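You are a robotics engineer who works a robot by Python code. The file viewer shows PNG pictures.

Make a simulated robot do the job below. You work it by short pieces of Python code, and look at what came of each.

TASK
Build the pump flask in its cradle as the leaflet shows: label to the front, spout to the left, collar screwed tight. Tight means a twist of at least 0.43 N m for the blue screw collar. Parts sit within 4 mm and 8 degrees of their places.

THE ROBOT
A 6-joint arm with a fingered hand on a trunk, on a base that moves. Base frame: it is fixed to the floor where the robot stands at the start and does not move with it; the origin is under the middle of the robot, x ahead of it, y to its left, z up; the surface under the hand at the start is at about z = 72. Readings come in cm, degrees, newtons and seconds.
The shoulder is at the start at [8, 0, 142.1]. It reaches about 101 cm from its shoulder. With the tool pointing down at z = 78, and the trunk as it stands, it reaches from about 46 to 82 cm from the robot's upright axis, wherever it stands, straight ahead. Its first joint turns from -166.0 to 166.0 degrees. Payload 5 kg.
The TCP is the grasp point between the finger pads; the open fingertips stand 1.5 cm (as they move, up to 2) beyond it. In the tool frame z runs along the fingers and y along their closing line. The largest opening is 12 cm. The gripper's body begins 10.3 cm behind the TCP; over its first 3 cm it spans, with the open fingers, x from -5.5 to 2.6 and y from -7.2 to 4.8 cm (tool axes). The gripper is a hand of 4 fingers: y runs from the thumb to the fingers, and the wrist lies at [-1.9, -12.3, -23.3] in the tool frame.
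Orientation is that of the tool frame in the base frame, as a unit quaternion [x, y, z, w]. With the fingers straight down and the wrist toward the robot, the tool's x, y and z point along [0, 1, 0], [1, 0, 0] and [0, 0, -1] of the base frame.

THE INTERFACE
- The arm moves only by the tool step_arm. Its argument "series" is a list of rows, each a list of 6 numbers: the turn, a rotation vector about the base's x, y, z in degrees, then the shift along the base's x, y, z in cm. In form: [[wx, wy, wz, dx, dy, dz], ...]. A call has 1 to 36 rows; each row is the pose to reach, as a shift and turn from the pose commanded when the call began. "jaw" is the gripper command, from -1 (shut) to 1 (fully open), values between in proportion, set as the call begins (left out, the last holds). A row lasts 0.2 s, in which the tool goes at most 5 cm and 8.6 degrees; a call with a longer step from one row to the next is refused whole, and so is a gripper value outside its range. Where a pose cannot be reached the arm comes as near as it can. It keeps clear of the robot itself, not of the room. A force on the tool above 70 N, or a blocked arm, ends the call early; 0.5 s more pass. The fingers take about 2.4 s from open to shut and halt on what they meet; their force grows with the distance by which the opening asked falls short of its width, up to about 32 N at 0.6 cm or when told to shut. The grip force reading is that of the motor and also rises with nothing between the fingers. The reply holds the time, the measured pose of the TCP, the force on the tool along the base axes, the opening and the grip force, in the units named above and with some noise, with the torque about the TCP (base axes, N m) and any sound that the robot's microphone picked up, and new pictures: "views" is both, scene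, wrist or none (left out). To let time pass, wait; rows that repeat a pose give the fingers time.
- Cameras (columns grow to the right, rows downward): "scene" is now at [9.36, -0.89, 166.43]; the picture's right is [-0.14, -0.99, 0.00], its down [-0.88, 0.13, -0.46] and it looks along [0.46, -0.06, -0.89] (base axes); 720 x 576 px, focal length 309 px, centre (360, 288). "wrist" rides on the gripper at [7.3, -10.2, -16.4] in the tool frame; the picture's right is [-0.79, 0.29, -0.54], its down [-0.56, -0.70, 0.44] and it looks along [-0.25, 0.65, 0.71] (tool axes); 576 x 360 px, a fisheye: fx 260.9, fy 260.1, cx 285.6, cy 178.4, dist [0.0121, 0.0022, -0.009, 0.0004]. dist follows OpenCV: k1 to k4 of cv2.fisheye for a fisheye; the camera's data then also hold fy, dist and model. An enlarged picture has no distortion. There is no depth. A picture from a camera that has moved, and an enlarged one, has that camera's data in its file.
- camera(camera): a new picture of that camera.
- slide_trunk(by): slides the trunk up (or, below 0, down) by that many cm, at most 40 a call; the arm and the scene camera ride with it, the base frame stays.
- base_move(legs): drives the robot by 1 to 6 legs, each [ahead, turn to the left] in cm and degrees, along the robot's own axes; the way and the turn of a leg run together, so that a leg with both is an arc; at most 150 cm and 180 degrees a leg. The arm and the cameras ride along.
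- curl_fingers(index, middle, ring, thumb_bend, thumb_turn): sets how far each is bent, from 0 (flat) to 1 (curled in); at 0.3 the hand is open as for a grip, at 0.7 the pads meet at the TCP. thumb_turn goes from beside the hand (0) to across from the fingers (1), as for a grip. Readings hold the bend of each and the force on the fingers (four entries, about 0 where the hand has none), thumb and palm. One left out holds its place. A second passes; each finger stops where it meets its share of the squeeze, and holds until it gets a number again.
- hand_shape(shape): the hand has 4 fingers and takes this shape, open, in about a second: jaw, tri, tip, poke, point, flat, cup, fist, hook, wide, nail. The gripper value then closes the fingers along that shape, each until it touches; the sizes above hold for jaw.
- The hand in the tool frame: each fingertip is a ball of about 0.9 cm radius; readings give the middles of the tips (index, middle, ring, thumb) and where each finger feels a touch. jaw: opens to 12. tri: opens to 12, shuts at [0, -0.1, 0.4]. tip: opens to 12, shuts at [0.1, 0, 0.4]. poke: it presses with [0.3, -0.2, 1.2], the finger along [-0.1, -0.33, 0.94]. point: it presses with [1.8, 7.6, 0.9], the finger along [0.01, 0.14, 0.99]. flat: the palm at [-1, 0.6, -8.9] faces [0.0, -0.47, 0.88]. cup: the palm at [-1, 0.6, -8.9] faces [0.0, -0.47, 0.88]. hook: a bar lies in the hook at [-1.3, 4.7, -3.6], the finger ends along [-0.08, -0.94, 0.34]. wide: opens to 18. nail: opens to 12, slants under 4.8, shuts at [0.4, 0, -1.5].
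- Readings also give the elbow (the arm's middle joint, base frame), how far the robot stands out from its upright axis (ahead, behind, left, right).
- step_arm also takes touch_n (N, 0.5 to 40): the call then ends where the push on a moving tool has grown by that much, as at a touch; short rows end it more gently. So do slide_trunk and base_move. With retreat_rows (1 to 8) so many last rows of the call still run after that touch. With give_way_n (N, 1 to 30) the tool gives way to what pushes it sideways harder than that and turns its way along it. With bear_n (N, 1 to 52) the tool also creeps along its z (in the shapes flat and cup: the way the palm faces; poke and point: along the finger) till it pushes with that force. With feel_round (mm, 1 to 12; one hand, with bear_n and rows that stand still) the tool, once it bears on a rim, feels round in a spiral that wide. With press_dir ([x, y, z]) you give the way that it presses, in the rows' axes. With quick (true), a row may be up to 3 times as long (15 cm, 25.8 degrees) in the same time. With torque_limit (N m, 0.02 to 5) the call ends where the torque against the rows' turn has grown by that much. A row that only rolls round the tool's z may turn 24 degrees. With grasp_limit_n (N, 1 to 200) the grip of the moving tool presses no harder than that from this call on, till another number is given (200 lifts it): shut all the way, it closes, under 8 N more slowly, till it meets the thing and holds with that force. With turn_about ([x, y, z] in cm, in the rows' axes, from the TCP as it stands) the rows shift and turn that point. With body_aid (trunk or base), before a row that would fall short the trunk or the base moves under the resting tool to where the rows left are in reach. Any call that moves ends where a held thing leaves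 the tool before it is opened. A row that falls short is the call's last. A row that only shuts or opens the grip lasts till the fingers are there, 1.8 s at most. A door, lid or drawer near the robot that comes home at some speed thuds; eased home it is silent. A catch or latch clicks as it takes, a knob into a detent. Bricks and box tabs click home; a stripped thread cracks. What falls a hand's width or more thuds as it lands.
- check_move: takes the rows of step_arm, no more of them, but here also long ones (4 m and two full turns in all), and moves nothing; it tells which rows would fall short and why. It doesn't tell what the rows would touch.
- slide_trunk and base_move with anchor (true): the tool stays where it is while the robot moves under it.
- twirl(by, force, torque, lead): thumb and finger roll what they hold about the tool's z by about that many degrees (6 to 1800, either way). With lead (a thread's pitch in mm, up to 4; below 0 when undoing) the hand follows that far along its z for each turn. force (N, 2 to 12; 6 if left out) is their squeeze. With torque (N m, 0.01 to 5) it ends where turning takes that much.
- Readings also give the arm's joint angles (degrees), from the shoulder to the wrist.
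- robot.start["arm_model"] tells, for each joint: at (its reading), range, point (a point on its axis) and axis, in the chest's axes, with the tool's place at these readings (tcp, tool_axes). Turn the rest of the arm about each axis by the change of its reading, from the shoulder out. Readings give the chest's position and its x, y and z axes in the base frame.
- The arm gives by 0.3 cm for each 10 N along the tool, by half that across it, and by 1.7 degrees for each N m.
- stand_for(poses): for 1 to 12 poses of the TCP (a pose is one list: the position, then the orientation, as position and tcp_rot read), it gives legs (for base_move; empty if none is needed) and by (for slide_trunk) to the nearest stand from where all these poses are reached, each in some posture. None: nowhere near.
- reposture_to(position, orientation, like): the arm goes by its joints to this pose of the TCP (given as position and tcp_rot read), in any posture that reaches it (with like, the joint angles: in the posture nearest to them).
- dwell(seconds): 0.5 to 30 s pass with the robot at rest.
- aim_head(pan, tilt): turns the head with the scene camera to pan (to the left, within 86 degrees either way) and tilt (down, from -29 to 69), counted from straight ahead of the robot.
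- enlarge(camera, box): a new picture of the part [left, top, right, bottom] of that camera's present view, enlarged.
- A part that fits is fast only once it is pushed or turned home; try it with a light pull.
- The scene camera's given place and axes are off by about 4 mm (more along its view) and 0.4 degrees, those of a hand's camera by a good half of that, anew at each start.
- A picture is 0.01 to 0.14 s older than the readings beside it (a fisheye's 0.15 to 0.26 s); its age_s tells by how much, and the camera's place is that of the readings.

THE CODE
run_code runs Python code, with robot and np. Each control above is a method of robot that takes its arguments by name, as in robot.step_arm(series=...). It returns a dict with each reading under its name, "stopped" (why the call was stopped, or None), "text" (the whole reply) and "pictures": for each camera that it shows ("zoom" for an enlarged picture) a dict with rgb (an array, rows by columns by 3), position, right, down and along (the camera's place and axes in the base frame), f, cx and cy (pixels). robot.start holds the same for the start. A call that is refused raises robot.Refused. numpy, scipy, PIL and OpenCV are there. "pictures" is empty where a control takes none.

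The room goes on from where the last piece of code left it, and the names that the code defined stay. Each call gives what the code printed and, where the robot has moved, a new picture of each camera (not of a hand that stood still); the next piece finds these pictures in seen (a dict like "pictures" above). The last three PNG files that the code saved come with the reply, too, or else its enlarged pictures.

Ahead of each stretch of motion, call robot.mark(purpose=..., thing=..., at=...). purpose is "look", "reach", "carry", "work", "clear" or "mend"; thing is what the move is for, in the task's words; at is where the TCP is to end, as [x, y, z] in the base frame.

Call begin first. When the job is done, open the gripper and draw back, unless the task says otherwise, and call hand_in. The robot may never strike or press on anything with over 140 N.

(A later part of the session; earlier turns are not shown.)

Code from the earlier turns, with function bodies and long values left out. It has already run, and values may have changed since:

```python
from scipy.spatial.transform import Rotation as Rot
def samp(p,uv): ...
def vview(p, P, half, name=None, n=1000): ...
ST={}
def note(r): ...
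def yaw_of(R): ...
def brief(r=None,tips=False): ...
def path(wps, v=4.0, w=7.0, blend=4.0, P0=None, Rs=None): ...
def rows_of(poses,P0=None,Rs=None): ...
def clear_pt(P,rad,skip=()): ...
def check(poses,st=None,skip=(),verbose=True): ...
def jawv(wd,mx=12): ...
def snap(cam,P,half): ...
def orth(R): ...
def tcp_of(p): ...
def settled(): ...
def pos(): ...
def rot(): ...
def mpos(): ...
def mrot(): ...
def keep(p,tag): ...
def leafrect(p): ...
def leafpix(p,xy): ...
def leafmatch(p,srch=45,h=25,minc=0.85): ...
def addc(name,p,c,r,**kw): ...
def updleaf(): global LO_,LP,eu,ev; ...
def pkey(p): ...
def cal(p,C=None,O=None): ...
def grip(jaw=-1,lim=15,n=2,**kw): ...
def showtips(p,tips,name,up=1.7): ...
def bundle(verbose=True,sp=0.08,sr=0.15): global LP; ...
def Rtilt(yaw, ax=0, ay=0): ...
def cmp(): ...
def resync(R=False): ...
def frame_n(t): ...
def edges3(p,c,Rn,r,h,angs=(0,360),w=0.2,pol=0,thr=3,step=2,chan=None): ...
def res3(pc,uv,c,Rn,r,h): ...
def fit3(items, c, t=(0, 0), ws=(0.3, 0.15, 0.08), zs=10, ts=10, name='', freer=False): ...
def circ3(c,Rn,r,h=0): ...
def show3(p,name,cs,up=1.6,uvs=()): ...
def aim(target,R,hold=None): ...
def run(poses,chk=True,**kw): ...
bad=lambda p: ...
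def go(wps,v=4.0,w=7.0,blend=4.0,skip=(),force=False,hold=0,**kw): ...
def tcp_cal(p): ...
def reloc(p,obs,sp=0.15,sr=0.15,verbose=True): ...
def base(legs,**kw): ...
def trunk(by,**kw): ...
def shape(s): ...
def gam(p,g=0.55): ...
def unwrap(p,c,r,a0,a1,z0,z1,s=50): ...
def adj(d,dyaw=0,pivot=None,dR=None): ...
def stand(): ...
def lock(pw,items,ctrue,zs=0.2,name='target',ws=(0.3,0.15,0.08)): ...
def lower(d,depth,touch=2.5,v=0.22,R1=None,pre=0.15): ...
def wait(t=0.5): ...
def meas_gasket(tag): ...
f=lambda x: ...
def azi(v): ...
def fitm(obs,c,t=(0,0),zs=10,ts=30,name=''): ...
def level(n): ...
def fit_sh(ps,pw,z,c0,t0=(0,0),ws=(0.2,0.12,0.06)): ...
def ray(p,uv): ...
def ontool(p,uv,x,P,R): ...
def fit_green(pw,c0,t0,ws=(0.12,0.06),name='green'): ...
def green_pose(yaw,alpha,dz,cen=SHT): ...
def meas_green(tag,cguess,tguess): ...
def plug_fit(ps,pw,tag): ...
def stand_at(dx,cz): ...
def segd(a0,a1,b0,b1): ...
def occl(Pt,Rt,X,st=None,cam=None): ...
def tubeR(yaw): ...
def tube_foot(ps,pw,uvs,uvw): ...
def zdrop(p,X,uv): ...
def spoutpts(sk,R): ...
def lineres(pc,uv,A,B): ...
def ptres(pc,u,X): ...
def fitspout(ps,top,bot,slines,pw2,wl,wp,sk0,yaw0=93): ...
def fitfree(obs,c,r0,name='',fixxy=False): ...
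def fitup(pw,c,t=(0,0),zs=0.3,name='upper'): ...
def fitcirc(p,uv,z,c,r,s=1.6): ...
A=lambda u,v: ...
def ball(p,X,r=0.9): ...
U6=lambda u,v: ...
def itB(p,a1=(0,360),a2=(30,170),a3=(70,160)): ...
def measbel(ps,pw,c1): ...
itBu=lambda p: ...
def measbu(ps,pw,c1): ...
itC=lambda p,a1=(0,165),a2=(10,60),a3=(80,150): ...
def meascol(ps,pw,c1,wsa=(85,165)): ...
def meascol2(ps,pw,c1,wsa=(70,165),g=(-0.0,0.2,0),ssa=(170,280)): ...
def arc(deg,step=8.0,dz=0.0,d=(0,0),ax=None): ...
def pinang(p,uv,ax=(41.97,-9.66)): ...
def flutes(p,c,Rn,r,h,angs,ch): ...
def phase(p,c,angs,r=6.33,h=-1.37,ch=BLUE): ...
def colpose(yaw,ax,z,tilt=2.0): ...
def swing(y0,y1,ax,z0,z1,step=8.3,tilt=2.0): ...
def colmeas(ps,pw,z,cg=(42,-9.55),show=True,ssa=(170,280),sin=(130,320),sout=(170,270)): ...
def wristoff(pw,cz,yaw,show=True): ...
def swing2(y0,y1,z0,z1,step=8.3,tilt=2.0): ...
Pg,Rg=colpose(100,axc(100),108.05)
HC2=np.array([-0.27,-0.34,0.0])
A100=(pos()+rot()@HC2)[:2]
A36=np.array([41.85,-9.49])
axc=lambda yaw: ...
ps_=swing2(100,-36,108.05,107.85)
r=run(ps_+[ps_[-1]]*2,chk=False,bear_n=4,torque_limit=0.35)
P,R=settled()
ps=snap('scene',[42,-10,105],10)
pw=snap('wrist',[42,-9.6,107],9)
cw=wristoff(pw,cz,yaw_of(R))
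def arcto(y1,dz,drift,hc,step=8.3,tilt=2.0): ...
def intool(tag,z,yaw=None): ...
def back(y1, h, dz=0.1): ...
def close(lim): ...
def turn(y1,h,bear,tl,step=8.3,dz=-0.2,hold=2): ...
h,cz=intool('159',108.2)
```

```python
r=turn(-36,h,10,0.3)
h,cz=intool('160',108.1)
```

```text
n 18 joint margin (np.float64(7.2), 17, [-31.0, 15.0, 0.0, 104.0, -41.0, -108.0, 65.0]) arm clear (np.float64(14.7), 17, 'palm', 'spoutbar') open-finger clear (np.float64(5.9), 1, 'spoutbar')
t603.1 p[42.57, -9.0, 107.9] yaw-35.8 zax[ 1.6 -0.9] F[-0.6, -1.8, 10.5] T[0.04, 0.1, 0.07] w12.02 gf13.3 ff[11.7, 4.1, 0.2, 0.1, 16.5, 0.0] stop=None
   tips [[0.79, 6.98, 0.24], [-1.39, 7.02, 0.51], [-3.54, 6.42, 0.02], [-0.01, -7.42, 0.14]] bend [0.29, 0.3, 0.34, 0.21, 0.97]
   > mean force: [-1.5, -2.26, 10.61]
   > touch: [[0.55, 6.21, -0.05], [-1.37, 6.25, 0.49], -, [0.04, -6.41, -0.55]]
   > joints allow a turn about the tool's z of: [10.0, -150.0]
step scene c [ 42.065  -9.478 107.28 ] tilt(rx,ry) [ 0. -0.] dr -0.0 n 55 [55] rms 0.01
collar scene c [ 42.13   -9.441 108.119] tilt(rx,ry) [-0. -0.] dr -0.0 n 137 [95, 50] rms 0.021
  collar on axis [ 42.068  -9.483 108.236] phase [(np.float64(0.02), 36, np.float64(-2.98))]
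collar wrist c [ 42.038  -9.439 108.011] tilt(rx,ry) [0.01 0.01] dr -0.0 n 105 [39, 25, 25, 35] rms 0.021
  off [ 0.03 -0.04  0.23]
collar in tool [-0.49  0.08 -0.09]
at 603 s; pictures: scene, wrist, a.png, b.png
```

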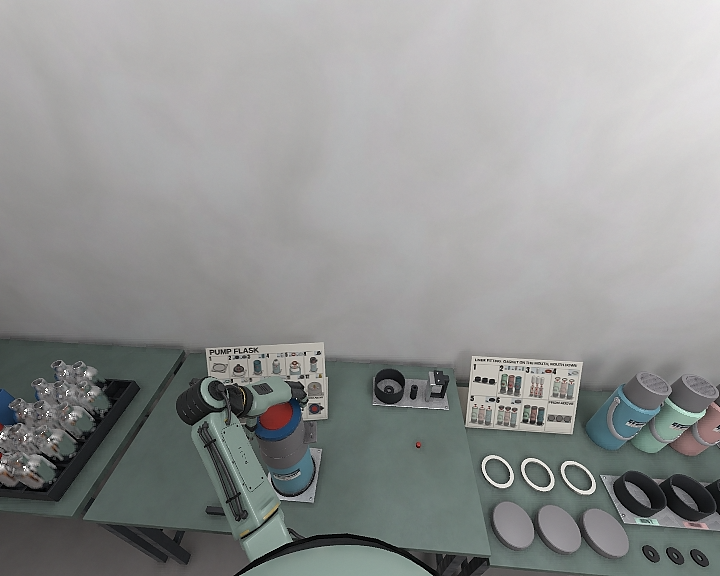

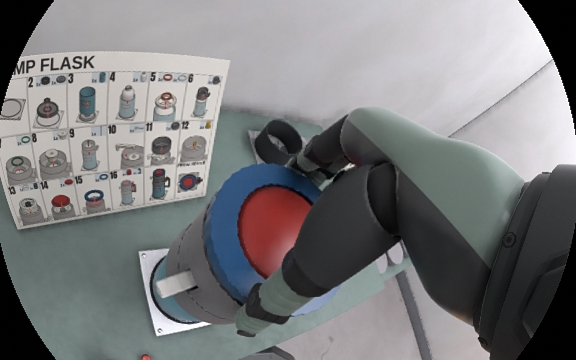

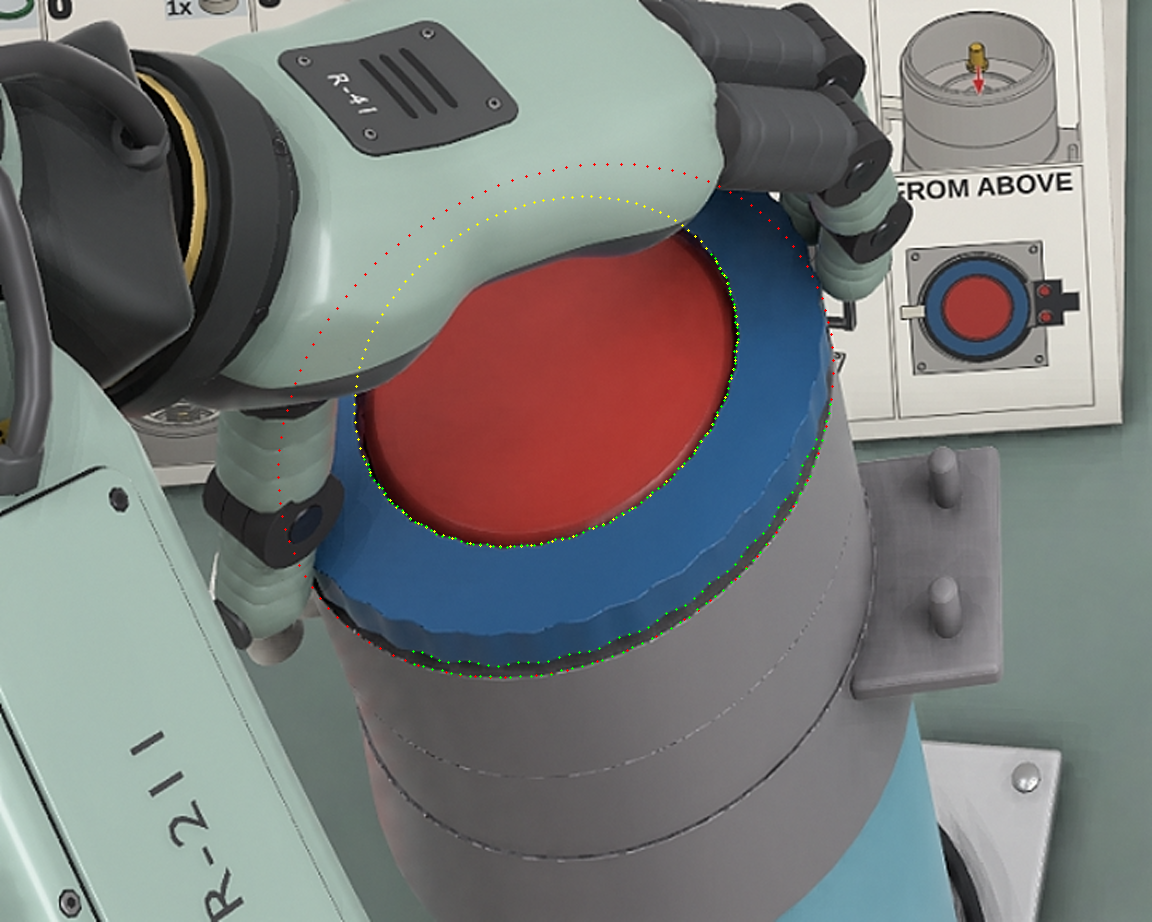

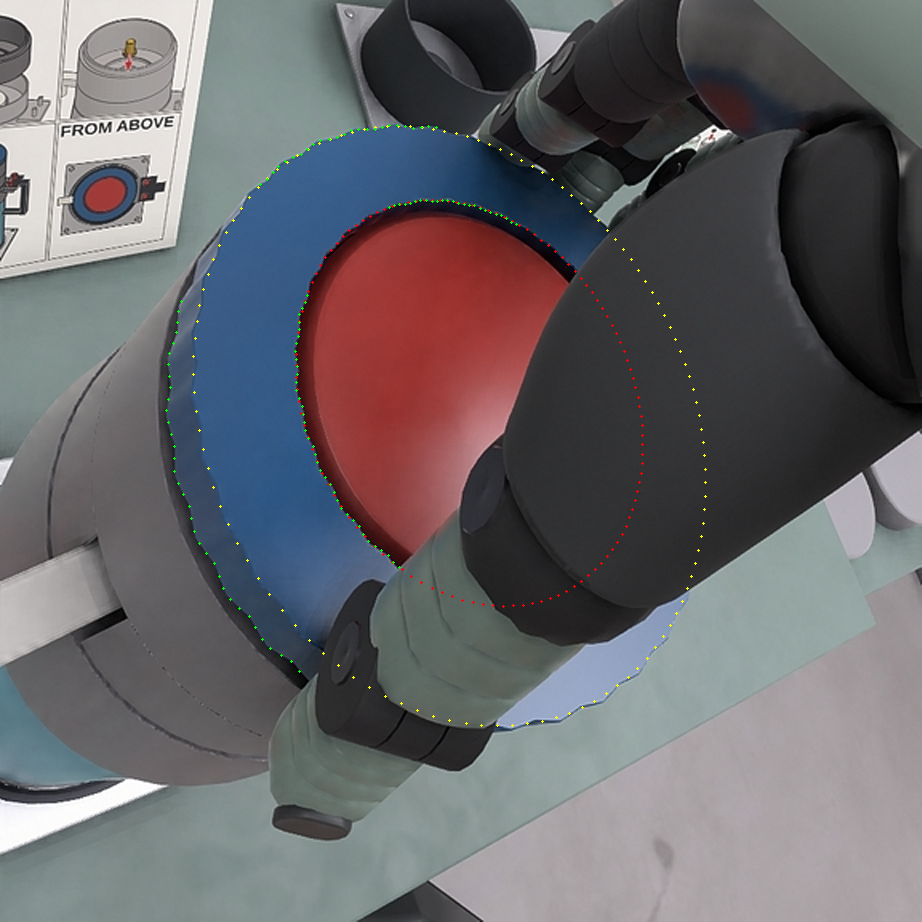

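```python
def back(y1,h,dz=0.1,want=(-0.3,-0.05),drift=(-0.27,0.2)):
    y0=yaw_of(rot());k=(y1-y0)/136
    want=np.r_[want,0];hh=np.array([h[0],h[1],0])
    ps_=arcto(y1,dz,np.array(drift)*k+(Rtilt(y1,2)@(hh-want))[:2],hh)
    assert check(ps_,skip=('stack',))
    robot.mark(purpose='reach',thing='blue screw collar',at=[float(x) for x in ps_[-1][0]])
    r=run([(pos(),rot())]*2+ps_,jaw=jawv(14.4,18),grasp_limit_n=200);brief(r)
def turn(y1,h,bear,tl,step=8.3,dz=-0.2,hold=2,drift=(0.27,-0.24)):
    y0=yaw_of(rot());k=(y0-y1)/136
    ps_=arcto(y1,dz*k,np.array(drift)*k,np.array([h[0],h[1],0]),step=step)
    assert check(ps_,skip=('stack',))
    robot.mark(purpose='work',thing='blue screw collar',at=[float(x) for x in ps_[-1][0]])
    r=run(ps_+[ps_[-1]]*hold,chk=False,bear_n=bear,torque_limit=tl);brief(r,True);return r
back(100,h,dz=-0.1)
close(14)
h,cz=intool('161',108.1)
assert abs(h[0]+0.3)<0.45 and abs(h[1])<0.5 and -0.6<h[2]<0.15
r=turn(-36,h,15,0.28,step=6.5)
h,cz=intool('162',108.0)
```

```text
n 18 joint margin (np.float64(8.3), 17, [-1.0, 19.0, 0.0, 98.0, 41.0, -107.0, -67.0]) arm clear (np.float64(15.0), 0, 'palm', 'spoutbar') open-finger clear (np.float64(5.9), 16, 'spoutbar')
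t609.9 p[41.76, -9.14, 107.17] yaw100.2 zax[-0.6  2.4] F[-1.2, -0.1, 0.6] T[0.0, -0.01, 0.01] w14.36 gf0.0 ff[0.1, 0.0, 0.0, 0.0, 0.0, 0.1] stop=None
   > joints allow a turn about the tool's z of: [150.0, -20.0]
t611.2 p[41.75, -9.1, 107.19] yaw100.1 zax[-0.4  2.4] F[-0.7, 1.1, 0.4] T[0.03, -0.02, 0.01] w12.77 gf10.4 ff[0.5, 0.6, 0.0, 0.1, 0.0, 0.0] stop=None
   tips [[0.81, 7.09, 0.35], [-1.53, 6.65, 0.39], [-3.49, 6.47, -0.03], [0.0, -7.8, -0.29]] bend [0.28, 0.32, 0.34, 0.08, 0.97]
   > mean force: [-0.09, 0.29, 0.19]
   > touch: [[0.7, 5.93, -0.7], [-1.24, 5.84, 0.41], -, -]
   > joints allow a turn about the tool's z of: [150.0, -20.0]
step scene c [ 42.048  -9.573 107.28 ] tilt(rx,ry) [ 0. -0.] dr -0.0 n 54 [55] rms 0.01
collar scene c [ 42.069  -9.553 108.204] tilt(rx,ry) [-0. -0.] dr -0.0 n 130 [80, 50] rms 0.022
  collar on axis [ 42.045  -9.569 108.249] phase [(np.float64(0.019), 36, np.float64(-3.01))]
collar wrist c [ 42.326  -9.477 108.098] tilt(rx,ry) [-0.01  0.  ] dr -0.0 n 117 [43, 25, 25, 35] rms 0.023
  off [-0.28 -0.09  0.15]
collar in tool [-0.25 -0.12 -0.72]
Traceback (most recent call last):
  File "code283", line 17, in <module>
    assert abs(h[0]+0.3)<0.45 and abs(h[1])<0.5 and -0.6<h[2]<0.15
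           ^^^^^^^^^^^^^^^^^^^^^^^^^^^^^^^^^^^^^^^^^^^^^^^^^^^^^^^
AssertionError
at 611 s; pictures: scene, wrist, a.png, b.png
```

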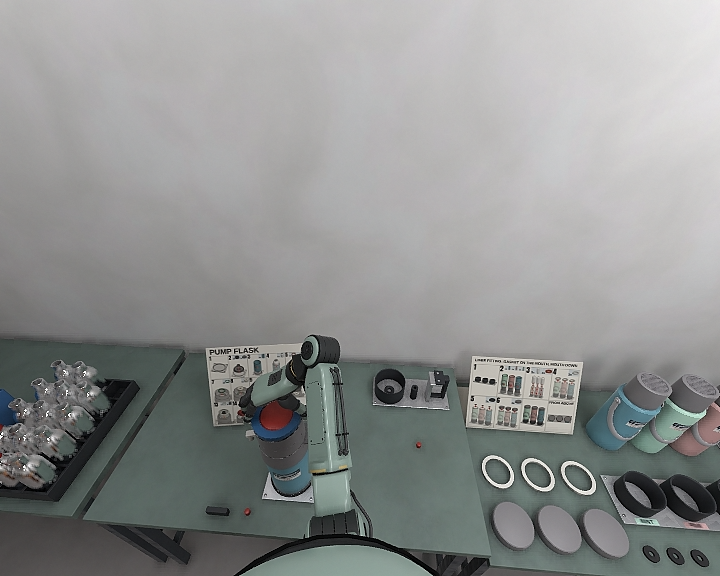

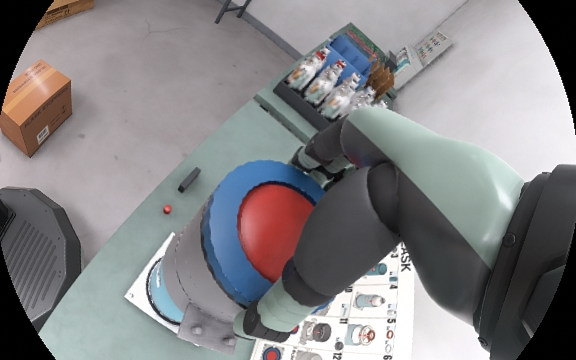

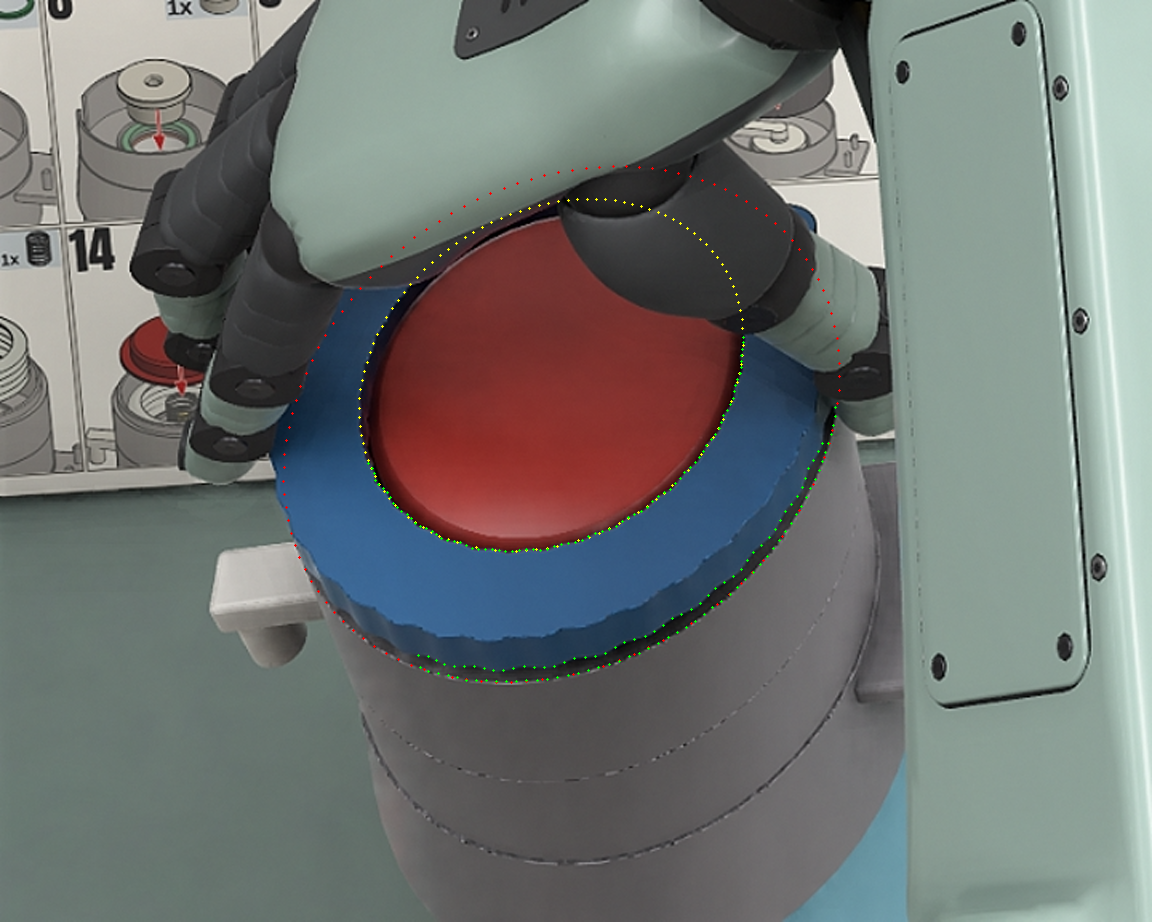

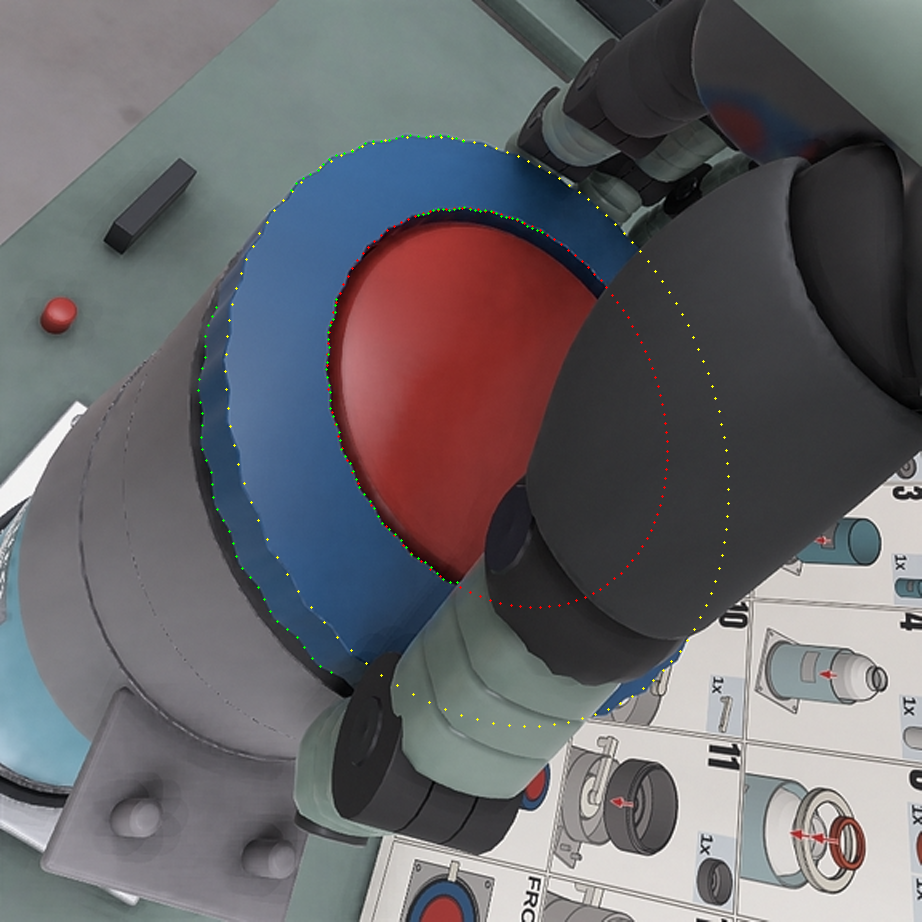

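```python
r=run([(pos()+[0,0,0.25],rot())]*3,chk=False);brief(r,True)
h,cz=intool('161',108.1)
assert abs(h[0]+0.3)<0.45 and abs(h[1])<0.5 and -0.6<h[2]<0.15 and r['finger forces'][4]>6
r=turn(-36,h,15,0.28,step=6.5)
h,cz=intool('162',108.0)
```

```text
t612.3 p[41.82, -9.24, 107.41] yaw100.0 zax[-0.5  2.1] F[0.1, 0.2, -2.0] T[0.09, 0.07, -0.01] w12.54 gf13.6 ff[10.1, 5.7, 0.1, 0.1, 16.0, 0.0] stop=None
   tips [[0.84, 7.0, 0.3], [-1.4, 6.79, 0.5], [-3.5, 6.18, 0.0], [0.14, -7.26, 0.01]] bend [0.29, 0.31, 0.35, 0.37, 0.97]
   > mean force: [0.45, -1.43, -1.78]
   > touch: [[0.82, 5.97, -0.52], [-1.25, 5.99, 0.51], -, [0.02, -6.64, -0.54]]
   > joints allow a turn about the tool's z of: [150.0, -20.0]
step scene c [ 42.024  -9.478 107.28 ] tilt(rx,ry) [ 0. -0.] dr -0.0 n 55 [55] rms 0.013
collar scene c [ 42.08   -9.431 108.134] tilt(rx,ry) [-0. -0.] dr -0.0 n 130 [82, 50] rms 0.022
  collar on axis [ 42.02   -9.472 108.247] phase [(np.float64(0.019), 36, np.float64(-3.02))]
collar wrist c [ 42.219  -9.421 108.083] tilt(rx,ry) [-0.01  0.  ] dr -0.0 n 110 [43, 25, 25, 35] rms 0.022
  off [-0.2  -0.05  0.16]
collar in tool [-0.24  0.03 -0.59]
n 22 joint margin (np.float64(6.8), 21, [-31.0, 14.0, 0.0, 105.0, -41.0, -108.0, 65.0]) arm clear (np.float64(15.0), 21, 'palm', 'spoutbar') open-finger clear (np.float64(6.1), 3, 'spoutbar')
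t617.5 p[42.58, -9.17, 107.1] yaw-35.9 zax[ 2.6 -1.3] F[1.2, -2.1, 14.4] T[-0.1, -0.21, 0.11] w12.46 gf14.2 ff[15.1, 5.4, 0.1, 0.1, 15.0, 0.0] stop=None
   tips [[0.84, 7.0, 0.3], [-1.47, 6.62, 0.51], [-3.5, 6.18, 0.0], [0.03, -7.31, 0.08]] bend [0.29, 0.32, 0.35, 0.37, 0.97]
   > mean force: [0.89, -2.68, 14.39]
   > touch: [[0.74, 6.02, -0.71], [-1.41, 6.0, 0.48], -, [-0.08, -6.58, -0.78]]
   > joints allow a turn about the tool's z of: [10.0, -150.0]
step scene c [ 42.008  -9.456 107.28 ] tilt(rx,ry) [ 0. -0.] dr -0.0 n 55 [55] rms 0.008
collar scene c [ 42.07   -9.414 108.02 ] tilt(rx,ry) [0. 0.] dr -0.0 n 133 [95, 50] rms 0.019
  collar on axis [ 42.008  -9.456 108.137] phase [(np.float64(0.019), 36, np.float64(1.77))]
collar wrist c [ 42.132  -9.322 107.984] tilt(rx,ry) [0.01 0.01] dr -0.0 n 112 [42, 25, 25, 35] rms 0.02
  off [-0.12 -0.13  0.15]
collar in tool [-0.31 -0.05 -0.76]
at 618 s; pictures: scene, wrist, a.png, b.png
```

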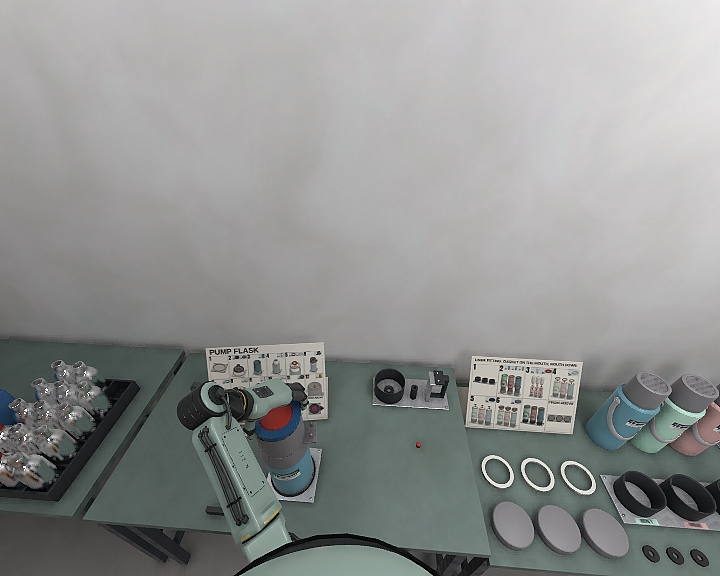

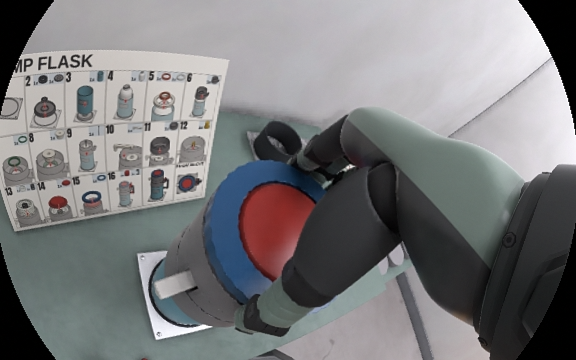

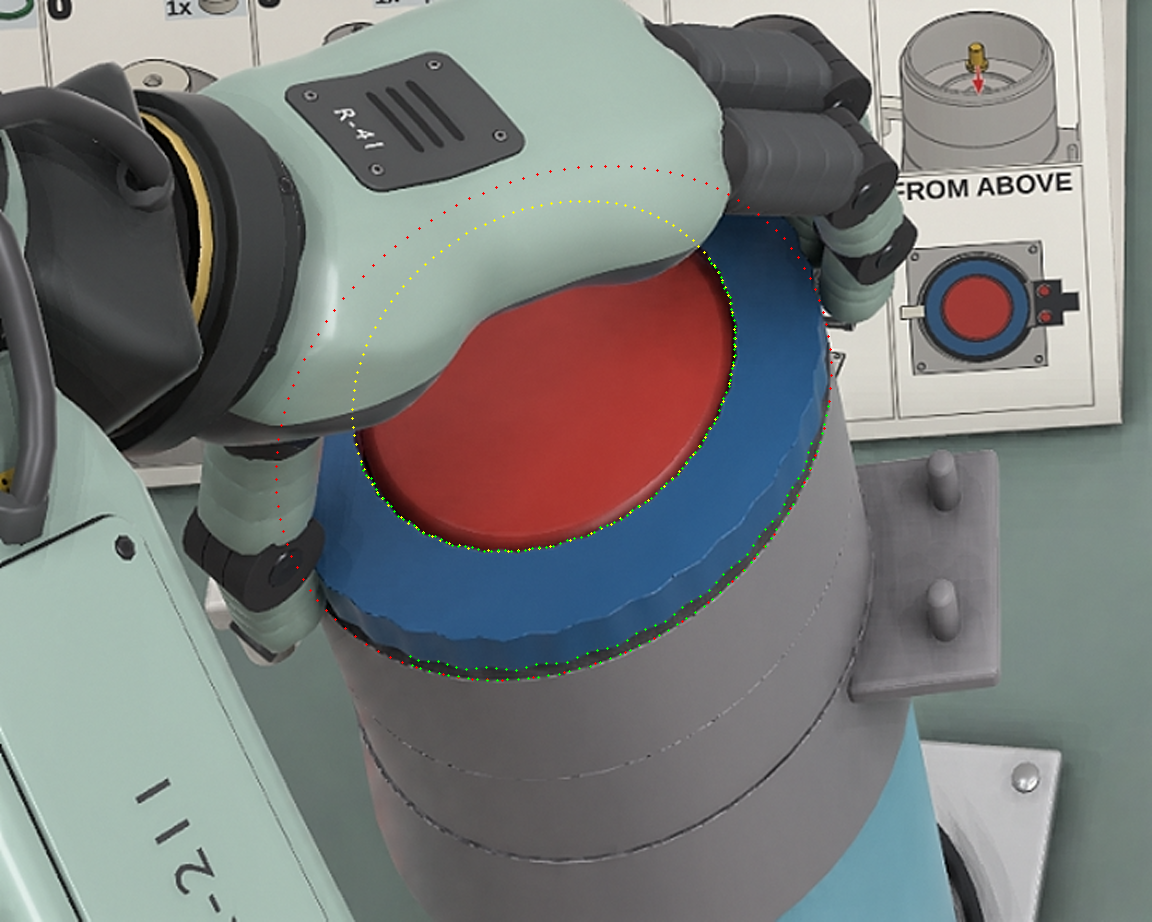

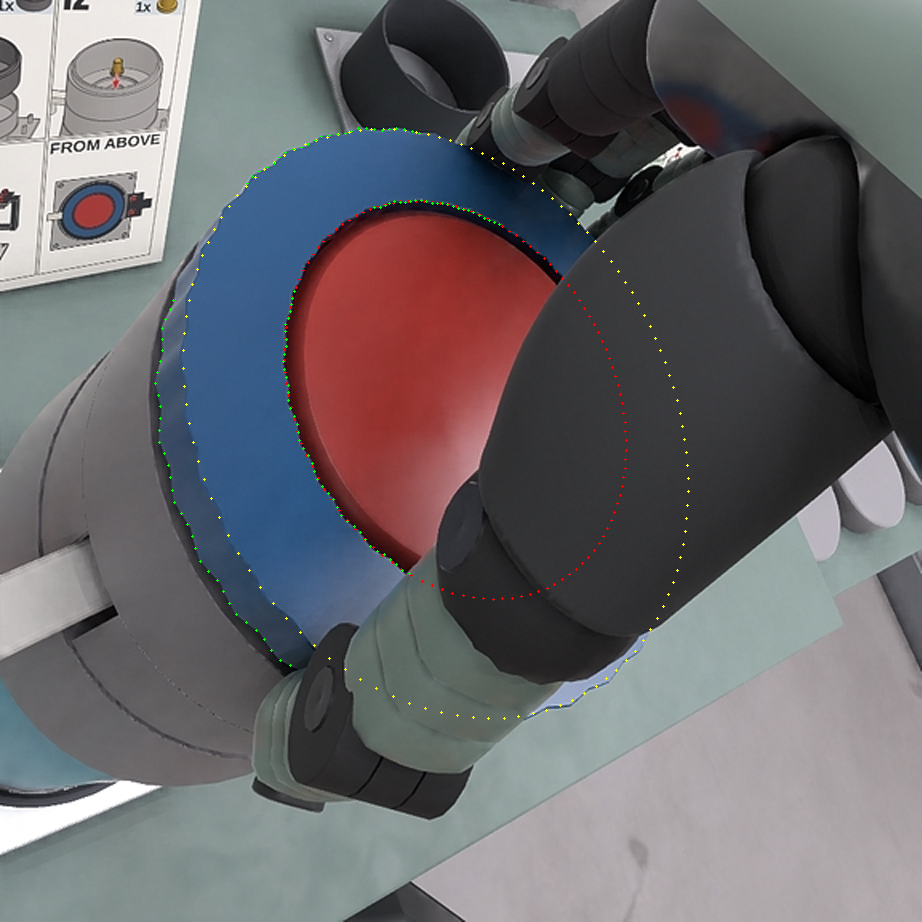

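```python
def back(y1,h,Fz,zt=-0.3,want=(-0.3,-0.05),drift=(-0.27,0.14)):
    y0=yaw_of(rot());k=(y1-y0)/136
    want=np.r_[want,0];hh=np.array([h[0],h[1],0])
    up=0.03*Fz;dz=(zt-h[2])+0.2*k
    ps_=arcto(y1,dz,np.array(drift)*k+(Rtilt(y1,2)@(hh-want))[:2],hh)
    ps_=[(P+[0,0,up],R) for P,R in ps_]
    assert check(ps_,skip=('stack',))
    robot.mark(purpose='reach',thing='blue screw collar',at=[float(x) for x in ps_[-1][0]])
    r=run([(pos()+[0,0,up*0.7],rot()),(pos()+[0,0,up],rot())]+ps_,jaw=jawv(14.4,18),grasp_limit_n=200);brief(r)
def close(lim):
    r=run([(pos(),rot())]*3,chk=False,jaw=-1,grasp_limit_n=lim);brief(r,True)
    if r['finger forces'][4]<0.5*lim: r=wait(0.5)
    return r
back(100,h,14.4)
r=close(14)
h,cz=intool('163',108.1)
assert abs(h[0]+0.3)<0.45 and abs(h[1])<0.5 and -0.6<h[2]<0.15 and r['finger forces'][4]>6
r=turn(-36,h,15,0.28,step=6.5,drift=(0.29,-0.28))
h,cz=intool('164',108.0)
```

```text
n 18 joint margin (np.float64(7.7), 17, [-1.0, 20.0, 0.0, 98.0, 41.0, -107.0, -67.0]) arm clear (np.float64(14.8), 0, 'palm', 'spoutbar') open-finger clear (np.float64(6.3), 14, 'spoutbar')
t622.0 p[41.62, -9.11, 107.29] yaw99.8 zax[0.6 1.4] F[0.4, 0.1, -0.5] T[0.0, -0.01, -0.02] w14.55 gf0.0 ff[0.0, 0.1, 0.0, 0.0, 0.1, 0.0] stop=None
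   > joints allow a turn about the tool's z of: [150.0, -20.0]
t623.9 p[41.58, -9.16, 107.63] yaw99.7 zax[0.6 1.5] F[0.3, 0.2, 5.4] T[0.05, 0.07, 0.03] w12.34 gf14.0 ff[17.0, 5.5, 0.0, 0.0, 21.2, 0.0] stop=None
   tips [[0.82, 6.94, 0.42], [-1.4, 6.56, 0.6], [-3.59, 6.03, -0.08], [0.06, -7.51, -0.04]] bend [0.29, 0.32, 0.36, 0.37, 0.97]
   > mean force: [0.08, 0.7, 1.21]
   > touch: [[0.91, 5.95, -0.37], [-1.22, 5.91, 0.41], -, [0.13, -6.73, -0.51]]
   > joints allow a turn about the tool's z of: [150.0, -20.0]
step scene c [ 41.992  -9.592 107.28 ] tilt(rx,ry) [ 0. -0.] dr -0.0 n 54 [54] rms 0.012
collar scene c [ 42.02   -9.56  108.088] tilt(rx,ry) [-0. -0.] dr -0.0 n 120 [80, 50] rms 0.02
  collar on axis [ 41.986  -9.583 108.153] phase [(np.float64(0.02), 36, np.float64(-4.2))]
collar wrist c [ 42.297  -9.665 107.995] tilt(rx,ry) [-0.01  0.  ] dr -0.0 n 111 [42, 25, 25, 35] rms 0.02
  off [-0.31  0.08  0.16]
collar in tool [-0.43 -0.29 -0.39]
n 22 joint margin (np.float64(7.2), 21, [-30.0, 15.0, 0.0, 105.0, -41.0, -108.0, 64.0]) arm clear (np.float64(15.3), 21, 'palm', 'spoutbar') open-finger clear (np.float64(6.3), 2, 'spoutbar')
t628.8 p[42.89, -9.36, 107.28] yaw-35.7 zax[ 1.3 -1.1] F[-0.2, 0.9, 16.2] T[-0.11, -0.29, 0.06] w12.29 gf13.8 ff[18.4, 5.7, 0.0, 0.0, 21.8, 0.0] stop=None
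   tips [[0.7, 6.79, 0.4], [-1.4, 6.5, 0.47], [-3.59, 6.03, -0.08], [-0.06, -7.64, -0.1]] bend [0.29, 0.33, 0.36, 0.37, 0.97]
   > mean force: [-1.16, 1.1, 14.69]
   > touch: [[0.8, 5.87, -0.51], [-1.2, 5.79, 0.35], -, [0.01, -6.81, -0.68]]
   > joints allow a turn about the tool's z of: [10.0, -150.0]
step scene c [ 42.09   -9.603 107.28 ] tilt(rx,ry) [ 0. -0.] dr -0.0 n 55 [55] rms 0.011
collar scene c [ 42.22   -9.525 107.801] tilt(rx,ry) [0. 0.] dr -0.0 n 134 [95, 50] rms 0.02
  collar on axis [ 42.094  -9.609 108.037] phase [(np.float64(0.019), 36, np.float64(0.6))]
collar wrist c [ 42.204  -9.638 107.875] tilt(rx,ry) [0.01 0.01] dr -0.0 n 104 [41, 25, 25, 34] rms 0.021
  off [-0.11  0.03  0.16]
collar in tool [-0.45 -0.29 -0.49]
at 629 s; pictures: scene, wrist, a.png, b.png
```

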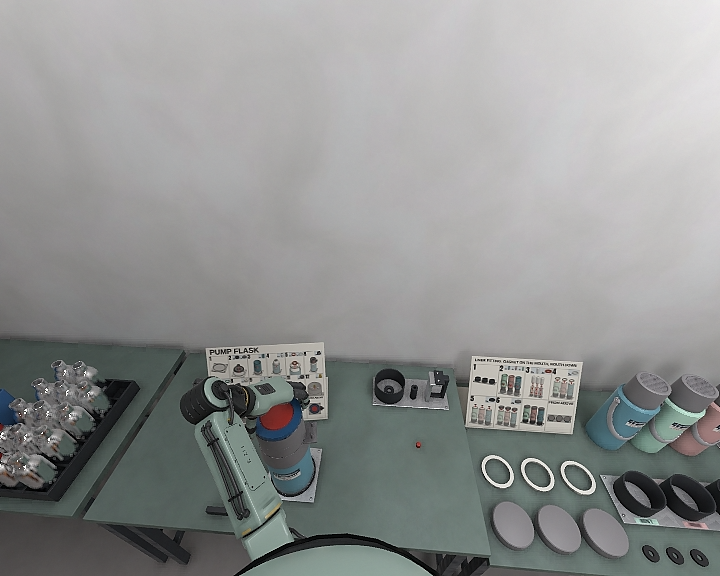

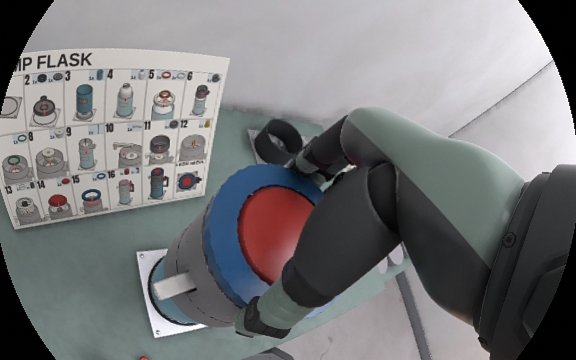

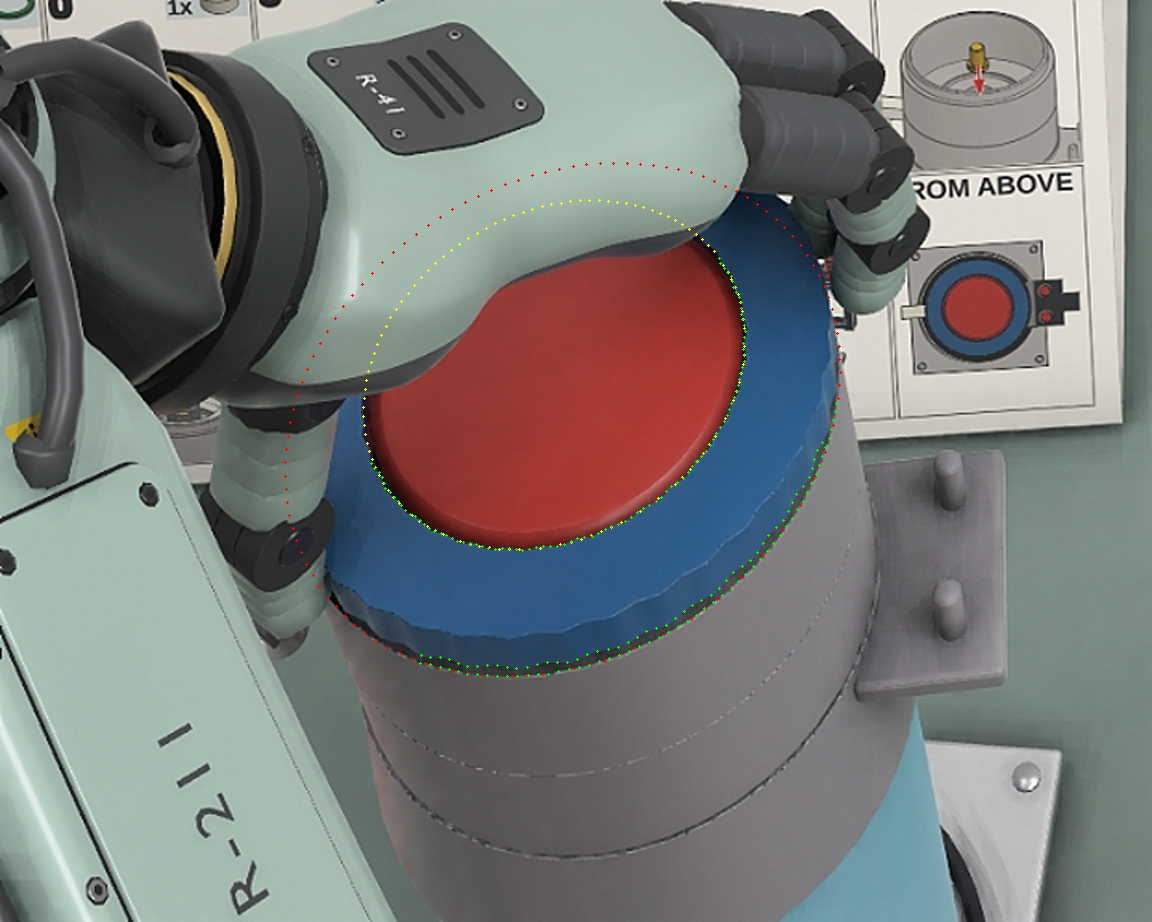

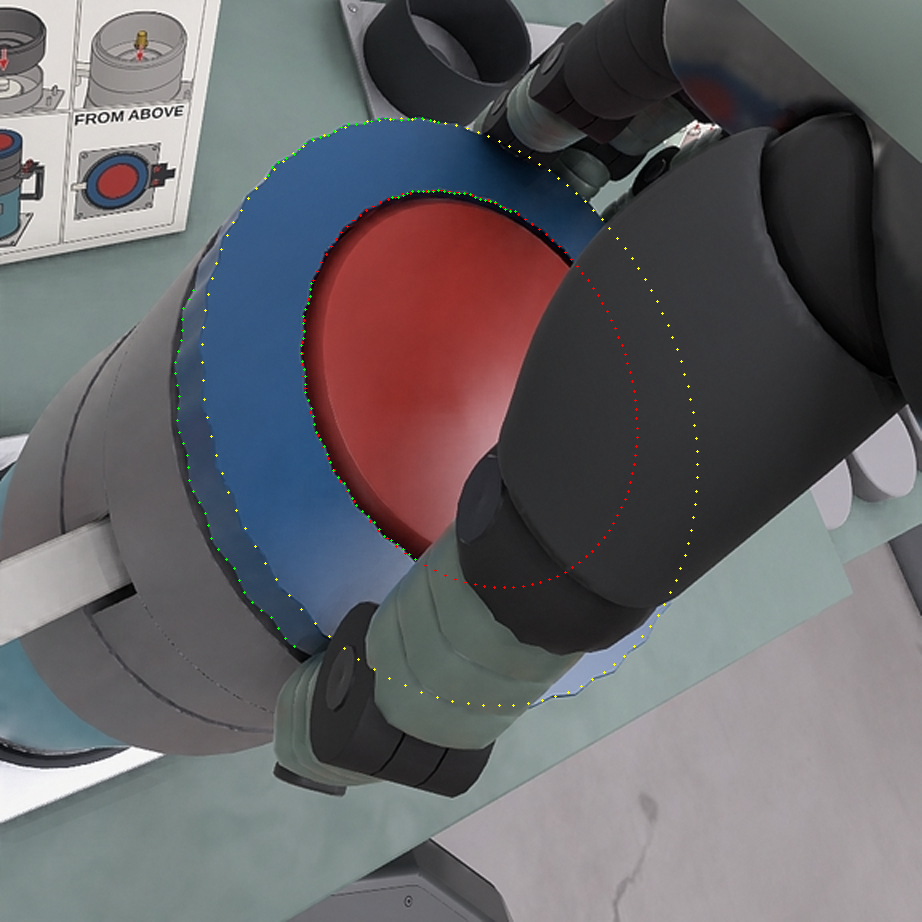

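```python
def back(y1,h,Fz,zt=-0.3,want=(-0.3,-0.05),drift=(-0.24,0.08)):
    y0=yaw_of(rot());k=(y1-y0)/136
    want=np.r_[want,0];hh=np.array([h[0],h[1],0])
    up=0.03*Fz;dz=(zt-h[2])+0.2*k
    ps_=arcto(y1,dz,np.array(drift)*k+(Rtilt(y1,2)@(hh-want))[:2],hh)
    ps_=[(P+[0,0,up],R) for P,R in ps_]
    assert check(ps_,skip=('stack',))
    robot.mark(purpose='reach',thing='blue screw collar',at=[float(x) for x in ps_[-1][0]])
    r=run([(pos()+[0,0,up*0.6],rot())]+[(pos()+[0,0,up],rot())]*3+ps_,jaw=jawv(14.4,18),grasp_limit_n=200);brief(r)
back(100,h,14.7)
r=close(18)
h,cz=intool('165',108.0)
assert abs(h[0]+0.3)<0.45 and abs(h[1])<0.5 and -0.6<h[2]<0.15 and r['finger forces'][4]>6
r=turn(-36,h,20,0.28,step=5.5,drift=(0.26,-0.24))
h,cz=intool('166',107.9)
```

```text
n 18 joint margin (np.float64(7.6), 17, [-1.0, 19.0, 0.0, 98.0, 41.0, -107.0, -67.0]) arm clear (np.float64(15.1), 0, 'palm', 'spoutbar') open-finger clear (np.float64(6.2), 13, 'spoutbar')
t633.6 p[41.86, -9.67, 107.52] yaw100.1 zax[0.6 1.4] F[0.1, -0.3, -0.2] T[0.0, 0.02, 0.0] w14.52 gf0.1 ff[0.0, 0.1, 0.0, 0.1, 0.0, 0.1] stop=None
   > joints allow a turn about the tool's z of: [150.0, -20.0]
t635.3 p[41.73, -9.57, 107.59] yaw99.9 zax[0.4 1.5] F[-0.7, 0.2, 2.9] T[0.02, 0.09, -0.01] w11.5 gf17.5 ff[14.7, 5.8, 0.2, 0.0, 19.6, 0.0] stop=None
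   tips [[0.83, 7.2, 0.38], [-1.53, 6.98, 0.44], [-3.67, 6.46, -0.01], [0.04, -7.14, 0.18]] bend [0.28, 0.3, 0.33, 0.34, 0.97]
   > mean force: [-0.28, 0.07, 1.36]
   > touch: [[0.72, 6.28, -0.25], [-1.52, 6.24, 0.37], -, [0.0, -6.2, -0.63]]
   > joints allow a turn about the tool's z of: [150.0, -20.0]
step scene c [ 42.054  -9.59  107.28 ] tilt(rx,ry) [ 0. -0.] dr -0.0 n 52 [52] rms 0.012
collar scene c [ 42.069  -9.556 108.021] tilt(rx,ry) [0. 0.] dr -0.0 n 118 [81, 50] rms 0.02
  collar on axis [ 42.043  -9.573 108.07 ] phase [(np.float64(0.02), 36, np.float64(0.67))]
collar wrist c [ 42.196  -9.468 107.941] tilt(rx,ry) [-0.01  0.  ] dr -0.0 n 105 [42, 25, 25, 35] rms 0.021
  off [-0.15 -0.11  0.13]
collar in tool [-0.33  0.26 -0.26]
n 26 joint margin (np.float64(6.8), 25, [-31.0, 15.0, 0.0, 105.0, -41.0, -108.0, 65.0]) arm clear (np.float64(15.1), 25, 'palm', 'spoutbar') open-finger clear (np.float64(6.2), 2, 'spoutbar')
t641.3 p[42.39, -8.89, 107.28] yaw-36.1 zax[ 1.5 -1. ] F[-1.1, -0.8, 22.0] T[-0.16, -0.18, 0.06] w11.51 gf18.0 ff[16.2, 5.8, 0.3, 0.0, 20.9, 0.1] stop=None
   tips [[0.83, 7.2, 0.38], [-1.53, 6.98, 0.44], [-3.67, 6.46, -0.01], [-0.2, -7.22, 0.12]] bend [0.28, 0.3, 0.33, 0.34, 0.98]
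   > mean force: [0.16, -0.28, 20.09]
   > touch: [[0.69, 6.15, -0.51], [-1.41, 6.28, 0.4], -, [-0.21, -6.28, -0.83]]
   > joints allow a turn about the tool's z of: [10.0, -150.0]
step scene c [ 42.083  -9.562 107.28 ] tilt(rx,ry) [ 0. -0.] dr -0.0 n 55 [55] rms 0.01
collar scene c [ 42.206  -9.491 107.719] tilt(rx,ry) [0. 0.] dr -0.0 n 135 [95, 50] rms 0.02
  collar on axis [ 42.088  -9.57  107.942] phase [(np.float64(0.02), 36, np.float64(-4.33))]
collar wrist c [ 42.177  -9.423 107.61 ] tilt(rx,ry) [0.01 0.01] dr -0.0 n 110 [41, 25, 25, 35] rms 0.02
  off [-0.09 -0.15  0.33]
collar in tool [-0.45  0.24 -0.45]
at 641 s; pictures: scene, wrist, a.png, b.png
```

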